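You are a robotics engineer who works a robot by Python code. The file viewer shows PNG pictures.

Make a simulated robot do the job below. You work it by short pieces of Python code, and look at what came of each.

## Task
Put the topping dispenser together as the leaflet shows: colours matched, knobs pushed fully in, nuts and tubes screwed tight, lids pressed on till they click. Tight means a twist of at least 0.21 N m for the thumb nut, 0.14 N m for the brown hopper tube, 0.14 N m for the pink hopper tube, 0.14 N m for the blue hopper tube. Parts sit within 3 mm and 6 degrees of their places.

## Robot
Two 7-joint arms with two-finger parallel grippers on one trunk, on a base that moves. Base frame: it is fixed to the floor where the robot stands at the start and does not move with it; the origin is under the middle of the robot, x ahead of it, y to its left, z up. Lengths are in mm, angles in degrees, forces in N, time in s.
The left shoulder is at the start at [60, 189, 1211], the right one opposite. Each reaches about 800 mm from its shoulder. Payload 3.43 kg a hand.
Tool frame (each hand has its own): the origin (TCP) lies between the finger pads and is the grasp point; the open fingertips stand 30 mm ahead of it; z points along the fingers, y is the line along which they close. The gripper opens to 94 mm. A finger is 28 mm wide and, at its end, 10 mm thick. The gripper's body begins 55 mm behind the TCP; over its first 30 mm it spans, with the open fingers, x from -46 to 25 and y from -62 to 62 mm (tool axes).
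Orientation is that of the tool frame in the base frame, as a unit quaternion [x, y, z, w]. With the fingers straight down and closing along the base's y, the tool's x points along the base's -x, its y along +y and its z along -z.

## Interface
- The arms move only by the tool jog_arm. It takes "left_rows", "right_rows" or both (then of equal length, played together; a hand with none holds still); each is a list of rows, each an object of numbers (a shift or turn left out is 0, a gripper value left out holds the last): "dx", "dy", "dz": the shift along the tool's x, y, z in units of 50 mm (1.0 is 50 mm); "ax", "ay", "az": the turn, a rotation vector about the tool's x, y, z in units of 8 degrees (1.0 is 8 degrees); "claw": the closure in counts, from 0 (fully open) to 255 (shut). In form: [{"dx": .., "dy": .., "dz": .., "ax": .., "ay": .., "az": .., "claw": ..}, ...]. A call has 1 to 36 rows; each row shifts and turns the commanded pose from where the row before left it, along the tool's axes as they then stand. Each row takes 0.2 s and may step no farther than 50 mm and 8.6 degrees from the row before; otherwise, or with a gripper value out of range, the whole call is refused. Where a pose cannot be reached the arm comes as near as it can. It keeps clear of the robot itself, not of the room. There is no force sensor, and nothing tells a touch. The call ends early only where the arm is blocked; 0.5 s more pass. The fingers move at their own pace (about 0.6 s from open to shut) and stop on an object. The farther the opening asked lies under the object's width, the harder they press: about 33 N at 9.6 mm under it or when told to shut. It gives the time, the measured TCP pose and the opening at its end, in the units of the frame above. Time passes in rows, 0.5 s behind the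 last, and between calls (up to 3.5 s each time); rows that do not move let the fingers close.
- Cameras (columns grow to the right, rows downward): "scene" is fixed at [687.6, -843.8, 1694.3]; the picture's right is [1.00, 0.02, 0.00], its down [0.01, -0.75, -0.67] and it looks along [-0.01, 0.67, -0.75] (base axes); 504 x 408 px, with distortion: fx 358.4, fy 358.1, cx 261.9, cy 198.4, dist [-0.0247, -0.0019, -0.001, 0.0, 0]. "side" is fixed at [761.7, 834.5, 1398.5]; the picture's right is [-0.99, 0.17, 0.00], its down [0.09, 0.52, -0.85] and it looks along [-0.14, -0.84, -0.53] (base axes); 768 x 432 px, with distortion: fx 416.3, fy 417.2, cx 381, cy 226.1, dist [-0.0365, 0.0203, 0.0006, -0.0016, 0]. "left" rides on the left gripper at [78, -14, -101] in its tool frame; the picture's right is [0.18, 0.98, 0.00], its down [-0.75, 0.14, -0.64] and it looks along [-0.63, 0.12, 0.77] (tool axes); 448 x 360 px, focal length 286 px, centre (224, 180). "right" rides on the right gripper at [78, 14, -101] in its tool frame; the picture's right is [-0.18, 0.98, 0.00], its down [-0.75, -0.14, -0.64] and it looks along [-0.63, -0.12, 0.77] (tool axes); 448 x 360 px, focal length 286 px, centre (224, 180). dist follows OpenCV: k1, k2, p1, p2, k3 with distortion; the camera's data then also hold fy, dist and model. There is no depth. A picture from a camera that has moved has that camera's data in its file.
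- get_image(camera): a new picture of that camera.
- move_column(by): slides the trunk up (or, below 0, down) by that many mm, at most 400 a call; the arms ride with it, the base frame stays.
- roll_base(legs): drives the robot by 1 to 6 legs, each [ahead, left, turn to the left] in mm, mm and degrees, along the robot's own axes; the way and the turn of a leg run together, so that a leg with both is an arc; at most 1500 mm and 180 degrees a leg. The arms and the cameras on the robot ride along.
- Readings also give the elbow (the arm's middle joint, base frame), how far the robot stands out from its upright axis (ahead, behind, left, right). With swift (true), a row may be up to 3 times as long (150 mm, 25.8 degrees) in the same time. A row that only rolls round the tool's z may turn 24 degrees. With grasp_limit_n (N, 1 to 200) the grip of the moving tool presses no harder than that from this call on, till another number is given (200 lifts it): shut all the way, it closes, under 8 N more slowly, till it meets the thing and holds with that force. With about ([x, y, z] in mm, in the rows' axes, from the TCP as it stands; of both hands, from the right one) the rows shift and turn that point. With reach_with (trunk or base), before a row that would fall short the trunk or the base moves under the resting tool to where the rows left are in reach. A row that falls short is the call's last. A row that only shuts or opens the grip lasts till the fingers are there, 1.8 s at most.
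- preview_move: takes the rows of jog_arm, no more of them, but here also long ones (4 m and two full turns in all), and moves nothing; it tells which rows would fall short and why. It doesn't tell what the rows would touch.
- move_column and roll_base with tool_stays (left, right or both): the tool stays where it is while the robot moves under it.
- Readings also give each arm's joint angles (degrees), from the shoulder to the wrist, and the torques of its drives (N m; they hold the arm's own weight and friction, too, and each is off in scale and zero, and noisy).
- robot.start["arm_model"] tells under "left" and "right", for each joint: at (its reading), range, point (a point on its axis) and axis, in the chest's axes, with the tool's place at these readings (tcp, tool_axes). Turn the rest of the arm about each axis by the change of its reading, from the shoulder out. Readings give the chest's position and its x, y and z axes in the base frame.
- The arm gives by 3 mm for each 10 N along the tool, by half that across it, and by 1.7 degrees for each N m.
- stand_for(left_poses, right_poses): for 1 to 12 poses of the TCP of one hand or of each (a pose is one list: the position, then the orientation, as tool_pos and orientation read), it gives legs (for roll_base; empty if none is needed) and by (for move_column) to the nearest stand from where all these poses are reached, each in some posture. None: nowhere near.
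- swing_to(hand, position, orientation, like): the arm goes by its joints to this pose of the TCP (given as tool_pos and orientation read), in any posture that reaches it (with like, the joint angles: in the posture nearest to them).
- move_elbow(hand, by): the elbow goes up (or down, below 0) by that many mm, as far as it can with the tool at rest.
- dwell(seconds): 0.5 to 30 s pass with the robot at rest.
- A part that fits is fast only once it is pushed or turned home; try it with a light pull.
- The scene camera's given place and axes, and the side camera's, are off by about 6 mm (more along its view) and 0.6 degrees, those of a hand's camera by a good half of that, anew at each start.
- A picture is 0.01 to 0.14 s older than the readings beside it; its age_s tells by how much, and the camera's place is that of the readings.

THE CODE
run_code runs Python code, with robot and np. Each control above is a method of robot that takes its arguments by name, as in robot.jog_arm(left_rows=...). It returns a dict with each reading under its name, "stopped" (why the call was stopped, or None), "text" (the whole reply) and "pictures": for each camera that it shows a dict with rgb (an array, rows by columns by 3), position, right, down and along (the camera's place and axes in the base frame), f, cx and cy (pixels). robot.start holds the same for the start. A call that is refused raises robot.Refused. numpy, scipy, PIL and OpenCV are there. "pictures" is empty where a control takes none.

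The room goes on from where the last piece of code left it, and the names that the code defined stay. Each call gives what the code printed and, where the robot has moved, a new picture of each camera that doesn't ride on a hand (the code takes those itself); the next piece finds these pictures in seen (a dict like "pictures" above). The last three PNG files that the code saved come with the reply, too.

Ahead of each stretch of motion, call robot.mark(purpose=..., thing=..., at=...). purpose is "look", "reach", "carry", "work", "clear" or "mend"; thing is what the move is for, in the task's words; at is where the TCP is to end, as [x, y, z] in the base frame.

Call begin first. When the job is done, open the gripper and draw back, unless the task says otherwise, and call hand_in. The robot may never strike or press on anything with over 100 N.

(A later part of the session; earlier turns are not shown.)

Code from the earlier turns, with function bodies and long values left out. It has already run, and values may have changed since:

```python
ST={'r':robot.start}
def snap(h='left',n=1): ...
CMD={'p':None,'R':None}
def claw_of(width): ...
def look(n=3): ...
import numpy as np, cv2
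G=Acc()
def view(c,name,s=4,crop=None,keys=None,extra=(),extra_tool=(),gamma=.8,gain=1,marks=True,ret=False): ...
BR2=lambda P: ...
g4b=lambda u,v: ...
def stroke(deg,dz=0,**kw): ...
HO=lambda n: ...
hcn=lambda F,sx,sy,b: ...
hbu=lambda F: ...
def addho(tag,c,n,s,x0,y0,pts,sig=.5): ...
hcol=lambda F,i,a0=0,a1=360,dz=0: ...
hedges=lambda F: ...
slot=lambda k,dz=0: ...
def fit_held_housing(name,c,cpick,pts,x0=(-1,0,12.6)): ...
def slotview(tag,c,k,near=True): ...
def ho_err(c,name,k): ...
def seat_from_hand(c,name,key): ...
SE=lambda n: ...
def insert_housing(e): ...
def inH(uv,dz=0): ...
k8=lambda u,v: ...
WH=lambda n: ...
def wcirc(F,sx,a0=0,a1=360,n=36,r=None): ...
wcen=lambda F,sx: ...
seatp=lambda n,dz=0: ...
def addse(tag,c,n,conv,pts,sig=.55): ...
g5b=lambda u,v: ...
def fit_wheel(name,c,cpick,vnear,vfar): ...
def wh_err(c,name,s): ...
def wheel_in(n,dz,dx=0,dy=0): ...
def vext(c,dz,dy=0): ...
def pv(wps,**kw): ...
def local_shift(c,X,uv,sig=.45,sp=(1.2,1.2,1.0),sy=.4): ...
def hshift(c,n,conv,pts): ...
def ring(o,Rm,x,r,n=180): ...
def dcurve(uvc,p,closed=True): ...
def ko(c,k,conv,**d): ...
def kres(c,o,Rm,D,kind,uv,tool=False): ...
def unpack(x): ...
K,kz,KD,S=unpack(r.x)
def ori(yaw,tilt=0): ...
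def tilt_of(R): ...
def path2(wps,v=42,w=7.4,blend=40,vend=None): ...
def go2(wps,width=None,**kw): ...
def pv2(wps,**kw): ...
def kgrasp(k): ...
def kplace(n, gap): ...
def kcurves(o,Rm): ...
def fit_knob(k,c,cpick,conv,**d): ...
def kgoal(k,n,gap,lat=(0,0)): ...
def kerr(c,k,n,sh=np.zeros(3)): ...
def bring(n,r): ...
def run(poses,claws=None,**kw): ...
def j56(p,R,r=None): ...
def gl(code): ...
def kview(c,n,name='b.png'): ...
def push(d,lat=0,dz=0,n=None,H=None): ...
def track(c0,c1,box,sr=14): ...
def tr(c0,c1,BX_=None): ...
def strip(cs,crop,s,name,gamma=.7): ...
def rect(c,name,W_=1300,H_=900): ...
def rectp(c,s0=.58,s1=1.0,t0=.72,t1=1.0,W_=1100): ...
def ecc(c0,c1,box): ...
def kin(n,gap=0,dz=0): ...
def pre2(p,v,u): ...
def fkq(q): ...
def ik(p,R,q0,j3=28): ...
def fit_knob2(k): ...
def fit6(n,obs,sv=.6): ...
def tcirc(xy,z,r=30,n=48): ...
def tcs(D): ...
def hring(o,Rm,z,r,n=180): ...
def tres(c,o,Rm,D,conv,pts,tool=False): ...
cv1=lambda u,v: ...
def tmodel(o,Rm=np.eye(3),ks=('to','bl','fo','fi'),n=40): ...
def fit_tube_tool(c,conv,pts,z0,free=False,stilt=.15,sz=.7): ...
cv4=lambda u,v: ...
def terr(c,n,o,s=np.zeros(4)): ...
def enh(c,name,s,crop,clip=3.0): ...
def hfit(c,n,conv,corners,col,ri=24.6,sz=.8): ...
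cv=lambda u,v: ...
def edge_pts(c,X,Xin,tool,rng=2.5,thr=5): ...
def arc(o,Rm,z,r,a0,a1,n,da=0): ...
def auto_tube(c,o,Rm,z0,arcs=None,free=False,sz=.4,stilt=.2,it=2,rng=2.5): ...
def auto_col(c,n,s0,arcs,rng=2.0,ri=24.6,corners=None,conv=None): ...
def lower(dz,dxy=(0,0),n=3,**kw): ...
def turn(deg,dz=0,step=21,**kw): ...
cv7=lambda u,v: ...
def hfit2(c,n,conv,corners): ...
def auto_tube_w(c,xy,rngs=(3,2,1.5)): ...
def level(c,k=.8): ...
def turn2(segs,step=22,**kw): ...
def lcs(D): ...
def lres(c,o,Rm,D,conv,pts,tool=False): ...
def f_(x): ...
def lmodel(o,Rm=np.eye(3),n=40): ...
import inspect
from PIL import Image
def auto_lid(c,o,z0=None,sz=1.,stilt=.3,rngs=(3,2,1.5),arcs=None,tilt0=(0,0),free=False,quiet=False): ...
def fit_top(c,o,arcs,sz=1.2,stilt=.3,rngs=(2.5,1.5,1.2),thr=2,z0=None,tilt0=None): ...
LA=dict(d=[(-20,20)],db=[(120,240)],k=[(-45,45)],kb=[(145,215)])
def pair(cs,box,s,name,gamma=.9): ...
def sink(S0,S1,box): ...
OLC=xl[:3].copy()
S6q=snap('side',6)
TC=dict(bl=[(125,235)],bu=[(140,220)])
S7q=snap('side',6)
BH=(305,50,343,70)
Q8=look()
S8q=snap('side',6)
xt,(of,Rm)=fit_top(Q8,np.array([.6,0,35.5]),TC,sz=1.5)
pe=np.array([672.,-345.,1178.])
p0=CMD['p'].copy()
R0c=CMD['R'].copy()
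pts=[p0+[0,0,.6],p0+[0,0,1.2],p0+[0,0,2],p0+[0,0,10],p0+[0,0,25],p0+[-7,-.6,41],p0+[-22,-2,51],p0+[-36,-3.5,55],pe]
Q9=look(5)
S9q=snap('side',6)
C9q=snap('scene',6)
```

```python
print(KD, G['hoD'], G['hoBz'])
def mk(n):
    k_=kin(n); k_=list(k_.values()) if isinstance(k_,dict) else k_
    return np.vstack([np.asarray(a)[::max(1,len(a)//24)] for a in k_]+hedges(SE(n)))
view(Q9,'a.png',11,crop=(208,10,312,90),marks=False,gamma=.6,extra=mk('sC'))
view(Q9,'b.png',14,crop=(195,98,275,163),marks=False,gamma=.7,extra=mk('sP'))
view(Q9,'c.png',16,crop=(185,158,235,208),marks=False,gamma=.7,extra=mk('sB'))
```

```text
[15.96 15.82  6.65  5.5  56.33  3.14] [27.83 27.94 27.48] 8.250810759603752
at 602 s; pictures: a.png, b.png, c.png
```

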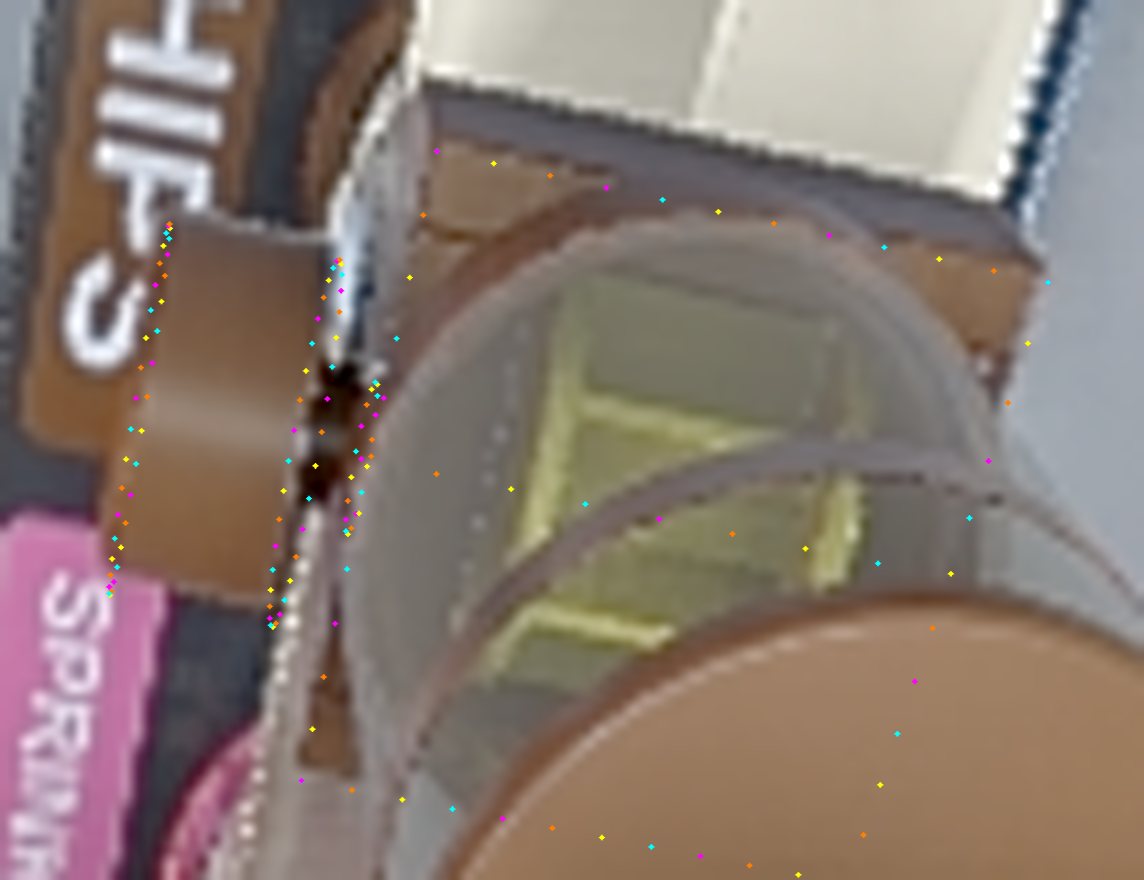

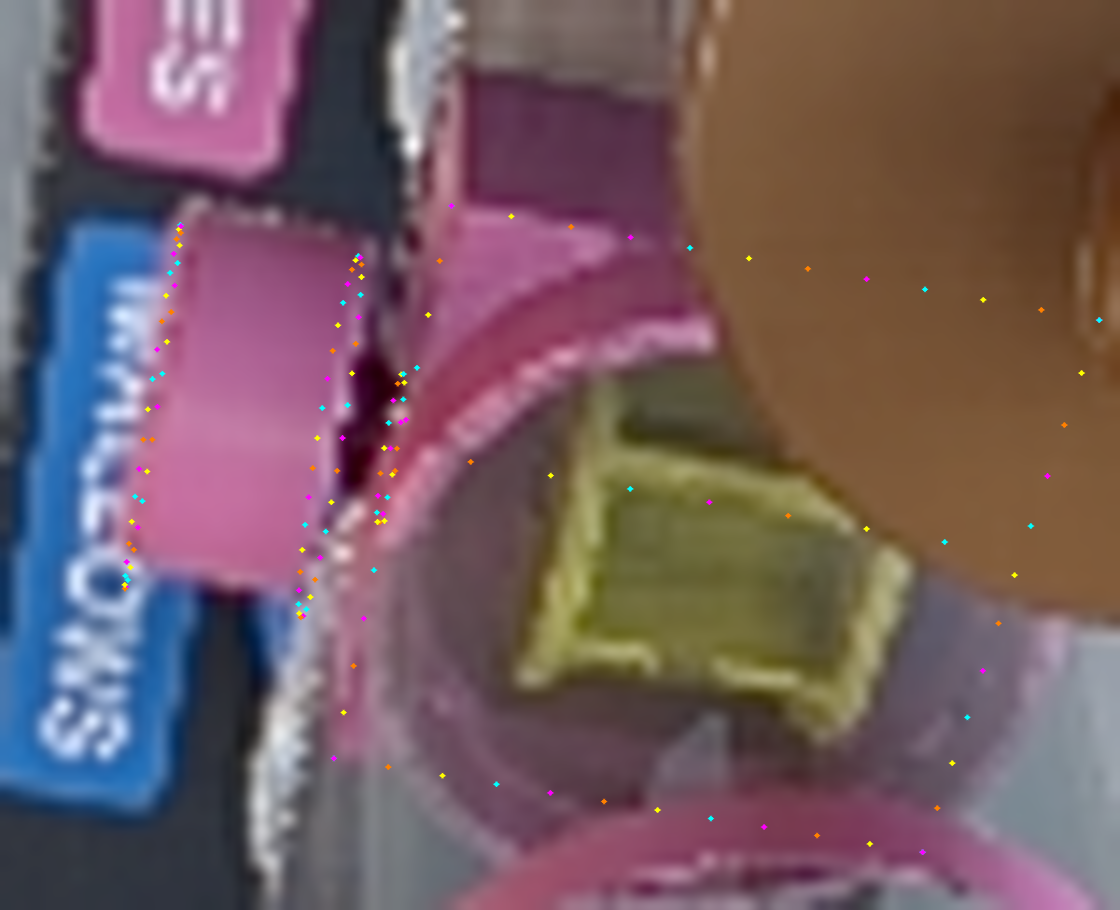

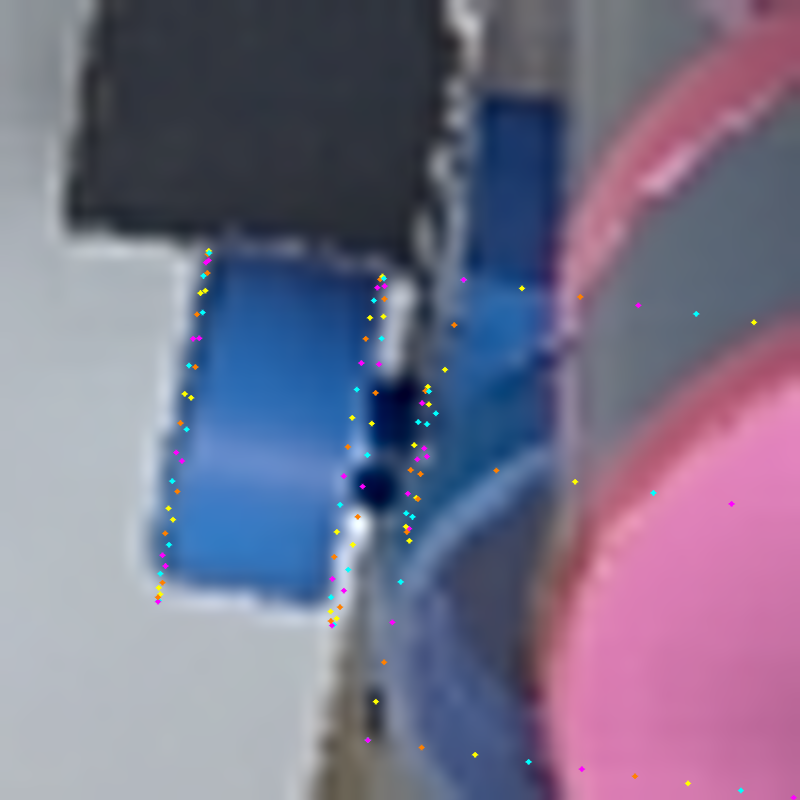

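```python
W=[(np.array([598.,-318.,1215.]),CMD['yaw'],0)]
pvr=pv2(W,v=35); print(pvr); assert 'every row' in pvr[1]
robot.mark(purpose='clear',thing='topping dispenser',at=[598.,-318.,1215.])
go2(W,v=35)
Sf=snap('side',5); Cf=snap('scene',5)
st=robot.start['pictures']
def im(c): return Image.fromarray(np.clip(np.asarray(c['rgb'],float),0,255).astype('uint8'))
o=Image.new('RGB',(2016,816)); o.paste(im(st['scene']).resize((1008,816),Image.LANCZOS),(0,0)); o.paste(im(Cf).resize((1008,816),Image.LANCZOS),(1008,0)); o.save('a.png')
o=Image.new('RGB',(1152,1296)); o.paste(im(st['side']).resize((1152,648),Image.LANCZOS),(0,0)); o.paste(im(Sf).resize((1152,648),Image.LANCZOS),(0,648)); o.save('b.png')
print('leaflet',ecc(st['scene'],Cf,(350,150,470,290)),'plate end',ecc(st['scene'],Cf,(256,366,324,386)))
print(ST['r']['text'][:900])
```

```text
(5, 'every row is in reach')
t 603.9 cmd [ 598. -318. 1215.] -83.30 | read-cmd [-1.4 -1.3 -0.1] fk-cmd [-2.04  0.08  1.19] rot [-0.18  0.31  0.11] [-0.18  0.28 -0.04] w 93.9
    q [23.1, 7.7, 25.5, 94.6, 0.4, 52.2, -25.8] tau [0.37, -10.23, -9.58, -4.63, 0.14, 0.03, -0.08] chest [203.2, 25.8, 1288.0]
leaflet (0.05, 0.02, 0.974) plate end (-13.76, 1.98, 0.567)
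time: 603.9
left_tool_pos: [596.6, -319.3, 1214.9]
left_orientation: [0.664, 0.748, -0.003, -0.001]
left_gripper_width: 93.9
left_joint angles: [23.1, 7.7, 25.5, 94.6, 0.4, 52.2, -25.8]
left_joint torques: [0.37, -10.23, -9.58, -4.63, 0.14, 0.03, -0.08]
left_elbow: [471.8, -119.4, 1560.1]
right_tool_pos: [133.6, -315.3, 1242.5]
right_orientation: [0.648, 0.761, 0.0, -0.001]
right_gripper_width: 93.9
right_joint angles: [-14.0, -4.5, 13.8, 121.3, 0.0, 49.5, 13.9]
right_joint torques: [-0.33, -5.76, -6.74, -3.99, 0.15, 0.03, 0.04]
right_elbow: [43.6, -106.2, 1595.7]
left joints allow a turn about the tool's z of: [140.0, -190.0]
trunk travel left (down, up): [-860.0, 130.0]
robot x, y, heading: [203.9, 26.5, -80.9]
stands out: [455.0, 260.0, 398.0, 268.0]
chest position: [203.2, 25.8, 1288.0]
chest axes: [[0.1583, -0.9874, -0.001], [0.9874, 0.1583, -0.0006], [0.0007, -0.0009, 1.0]]
at 604 s; pictures: scene, side, b.png
```

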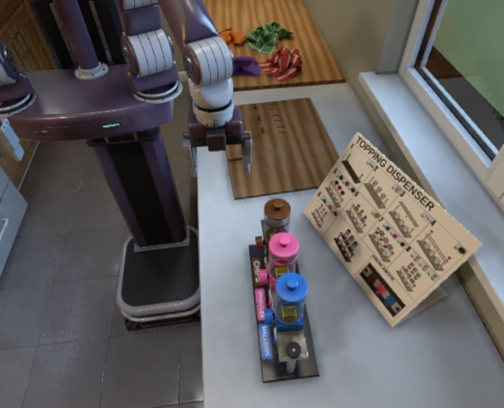

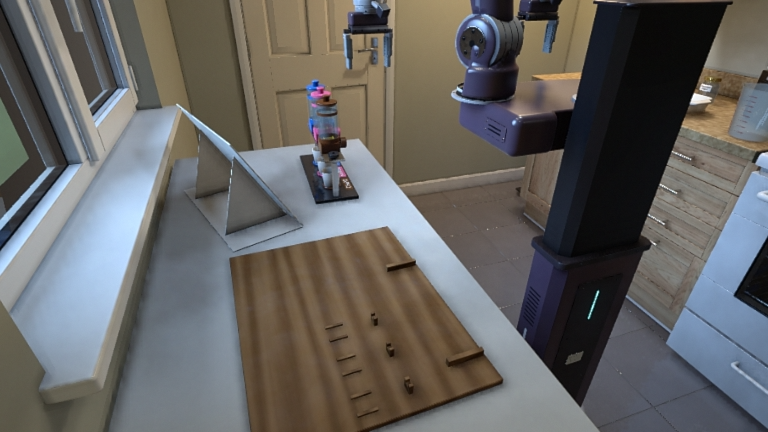

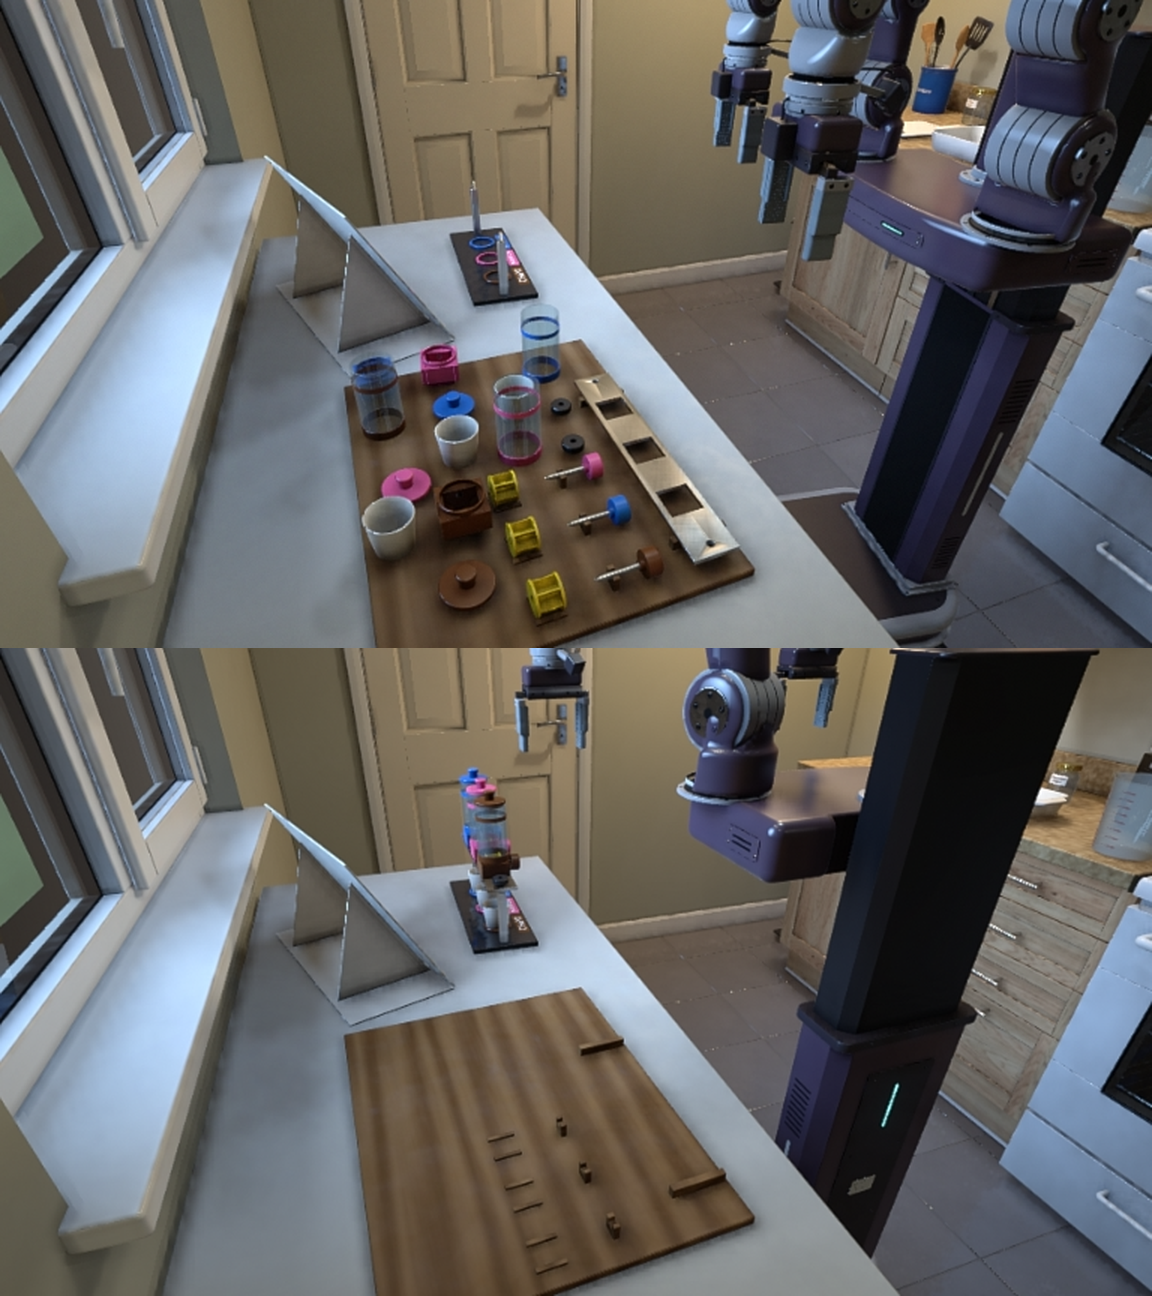

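```python
pair([st['scene'],Cf],(230,185,345,400),5,'c.png')
print('plate side',ecc(st['side'],Sf,(310,195,362,208)),'tray corner',ecc(st['side'],Sf,(485,372,512,395)))
```

```text
plate side (-0.07, 0.04, 0.986) tray corner (0.48, -0.02, 0.968)
at 604 s; pictures: c.png
```

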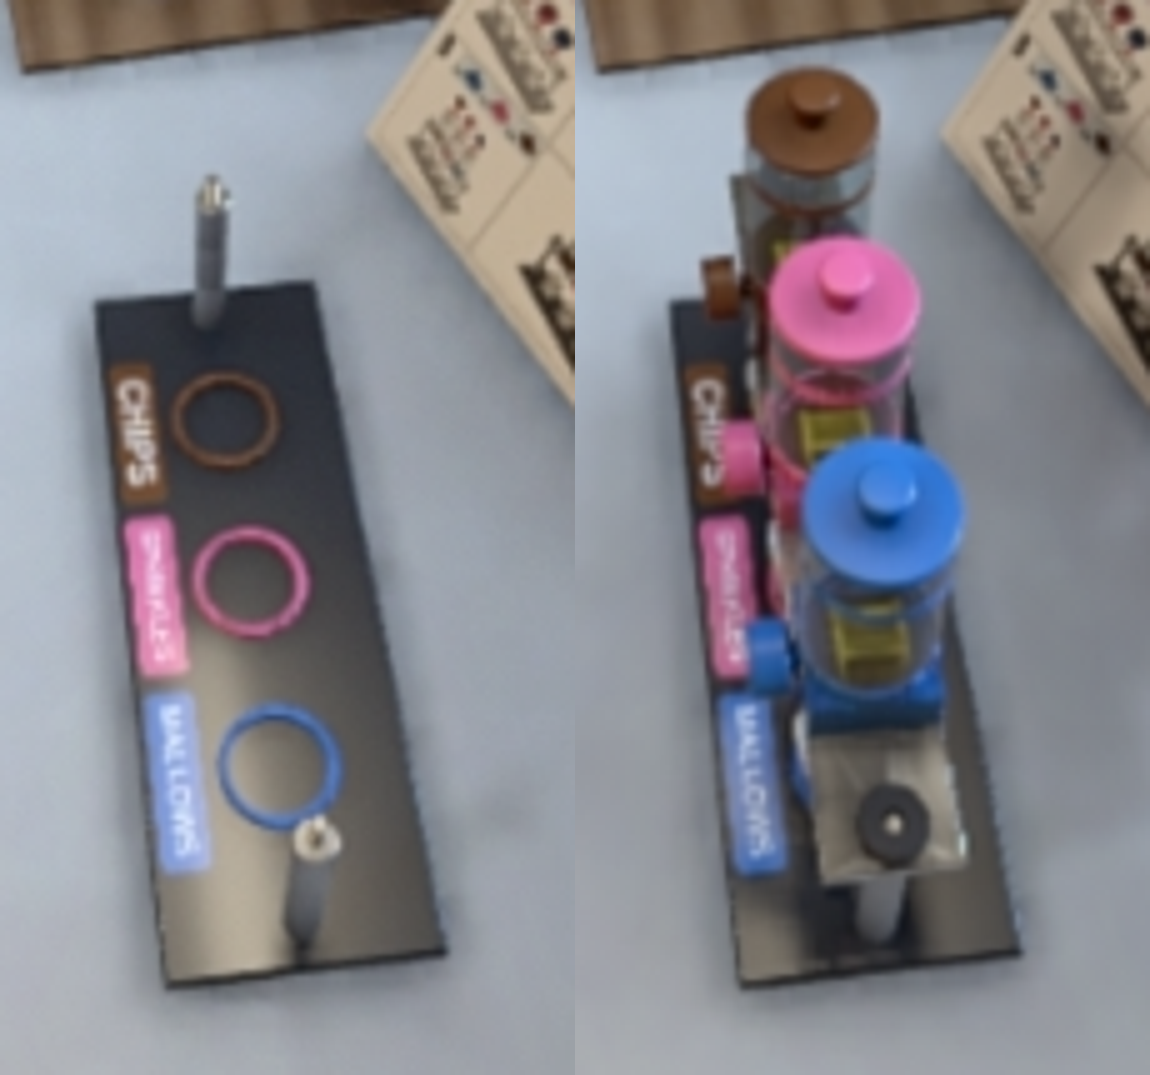

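Request:
hand_in()

```text
Handed in.
```

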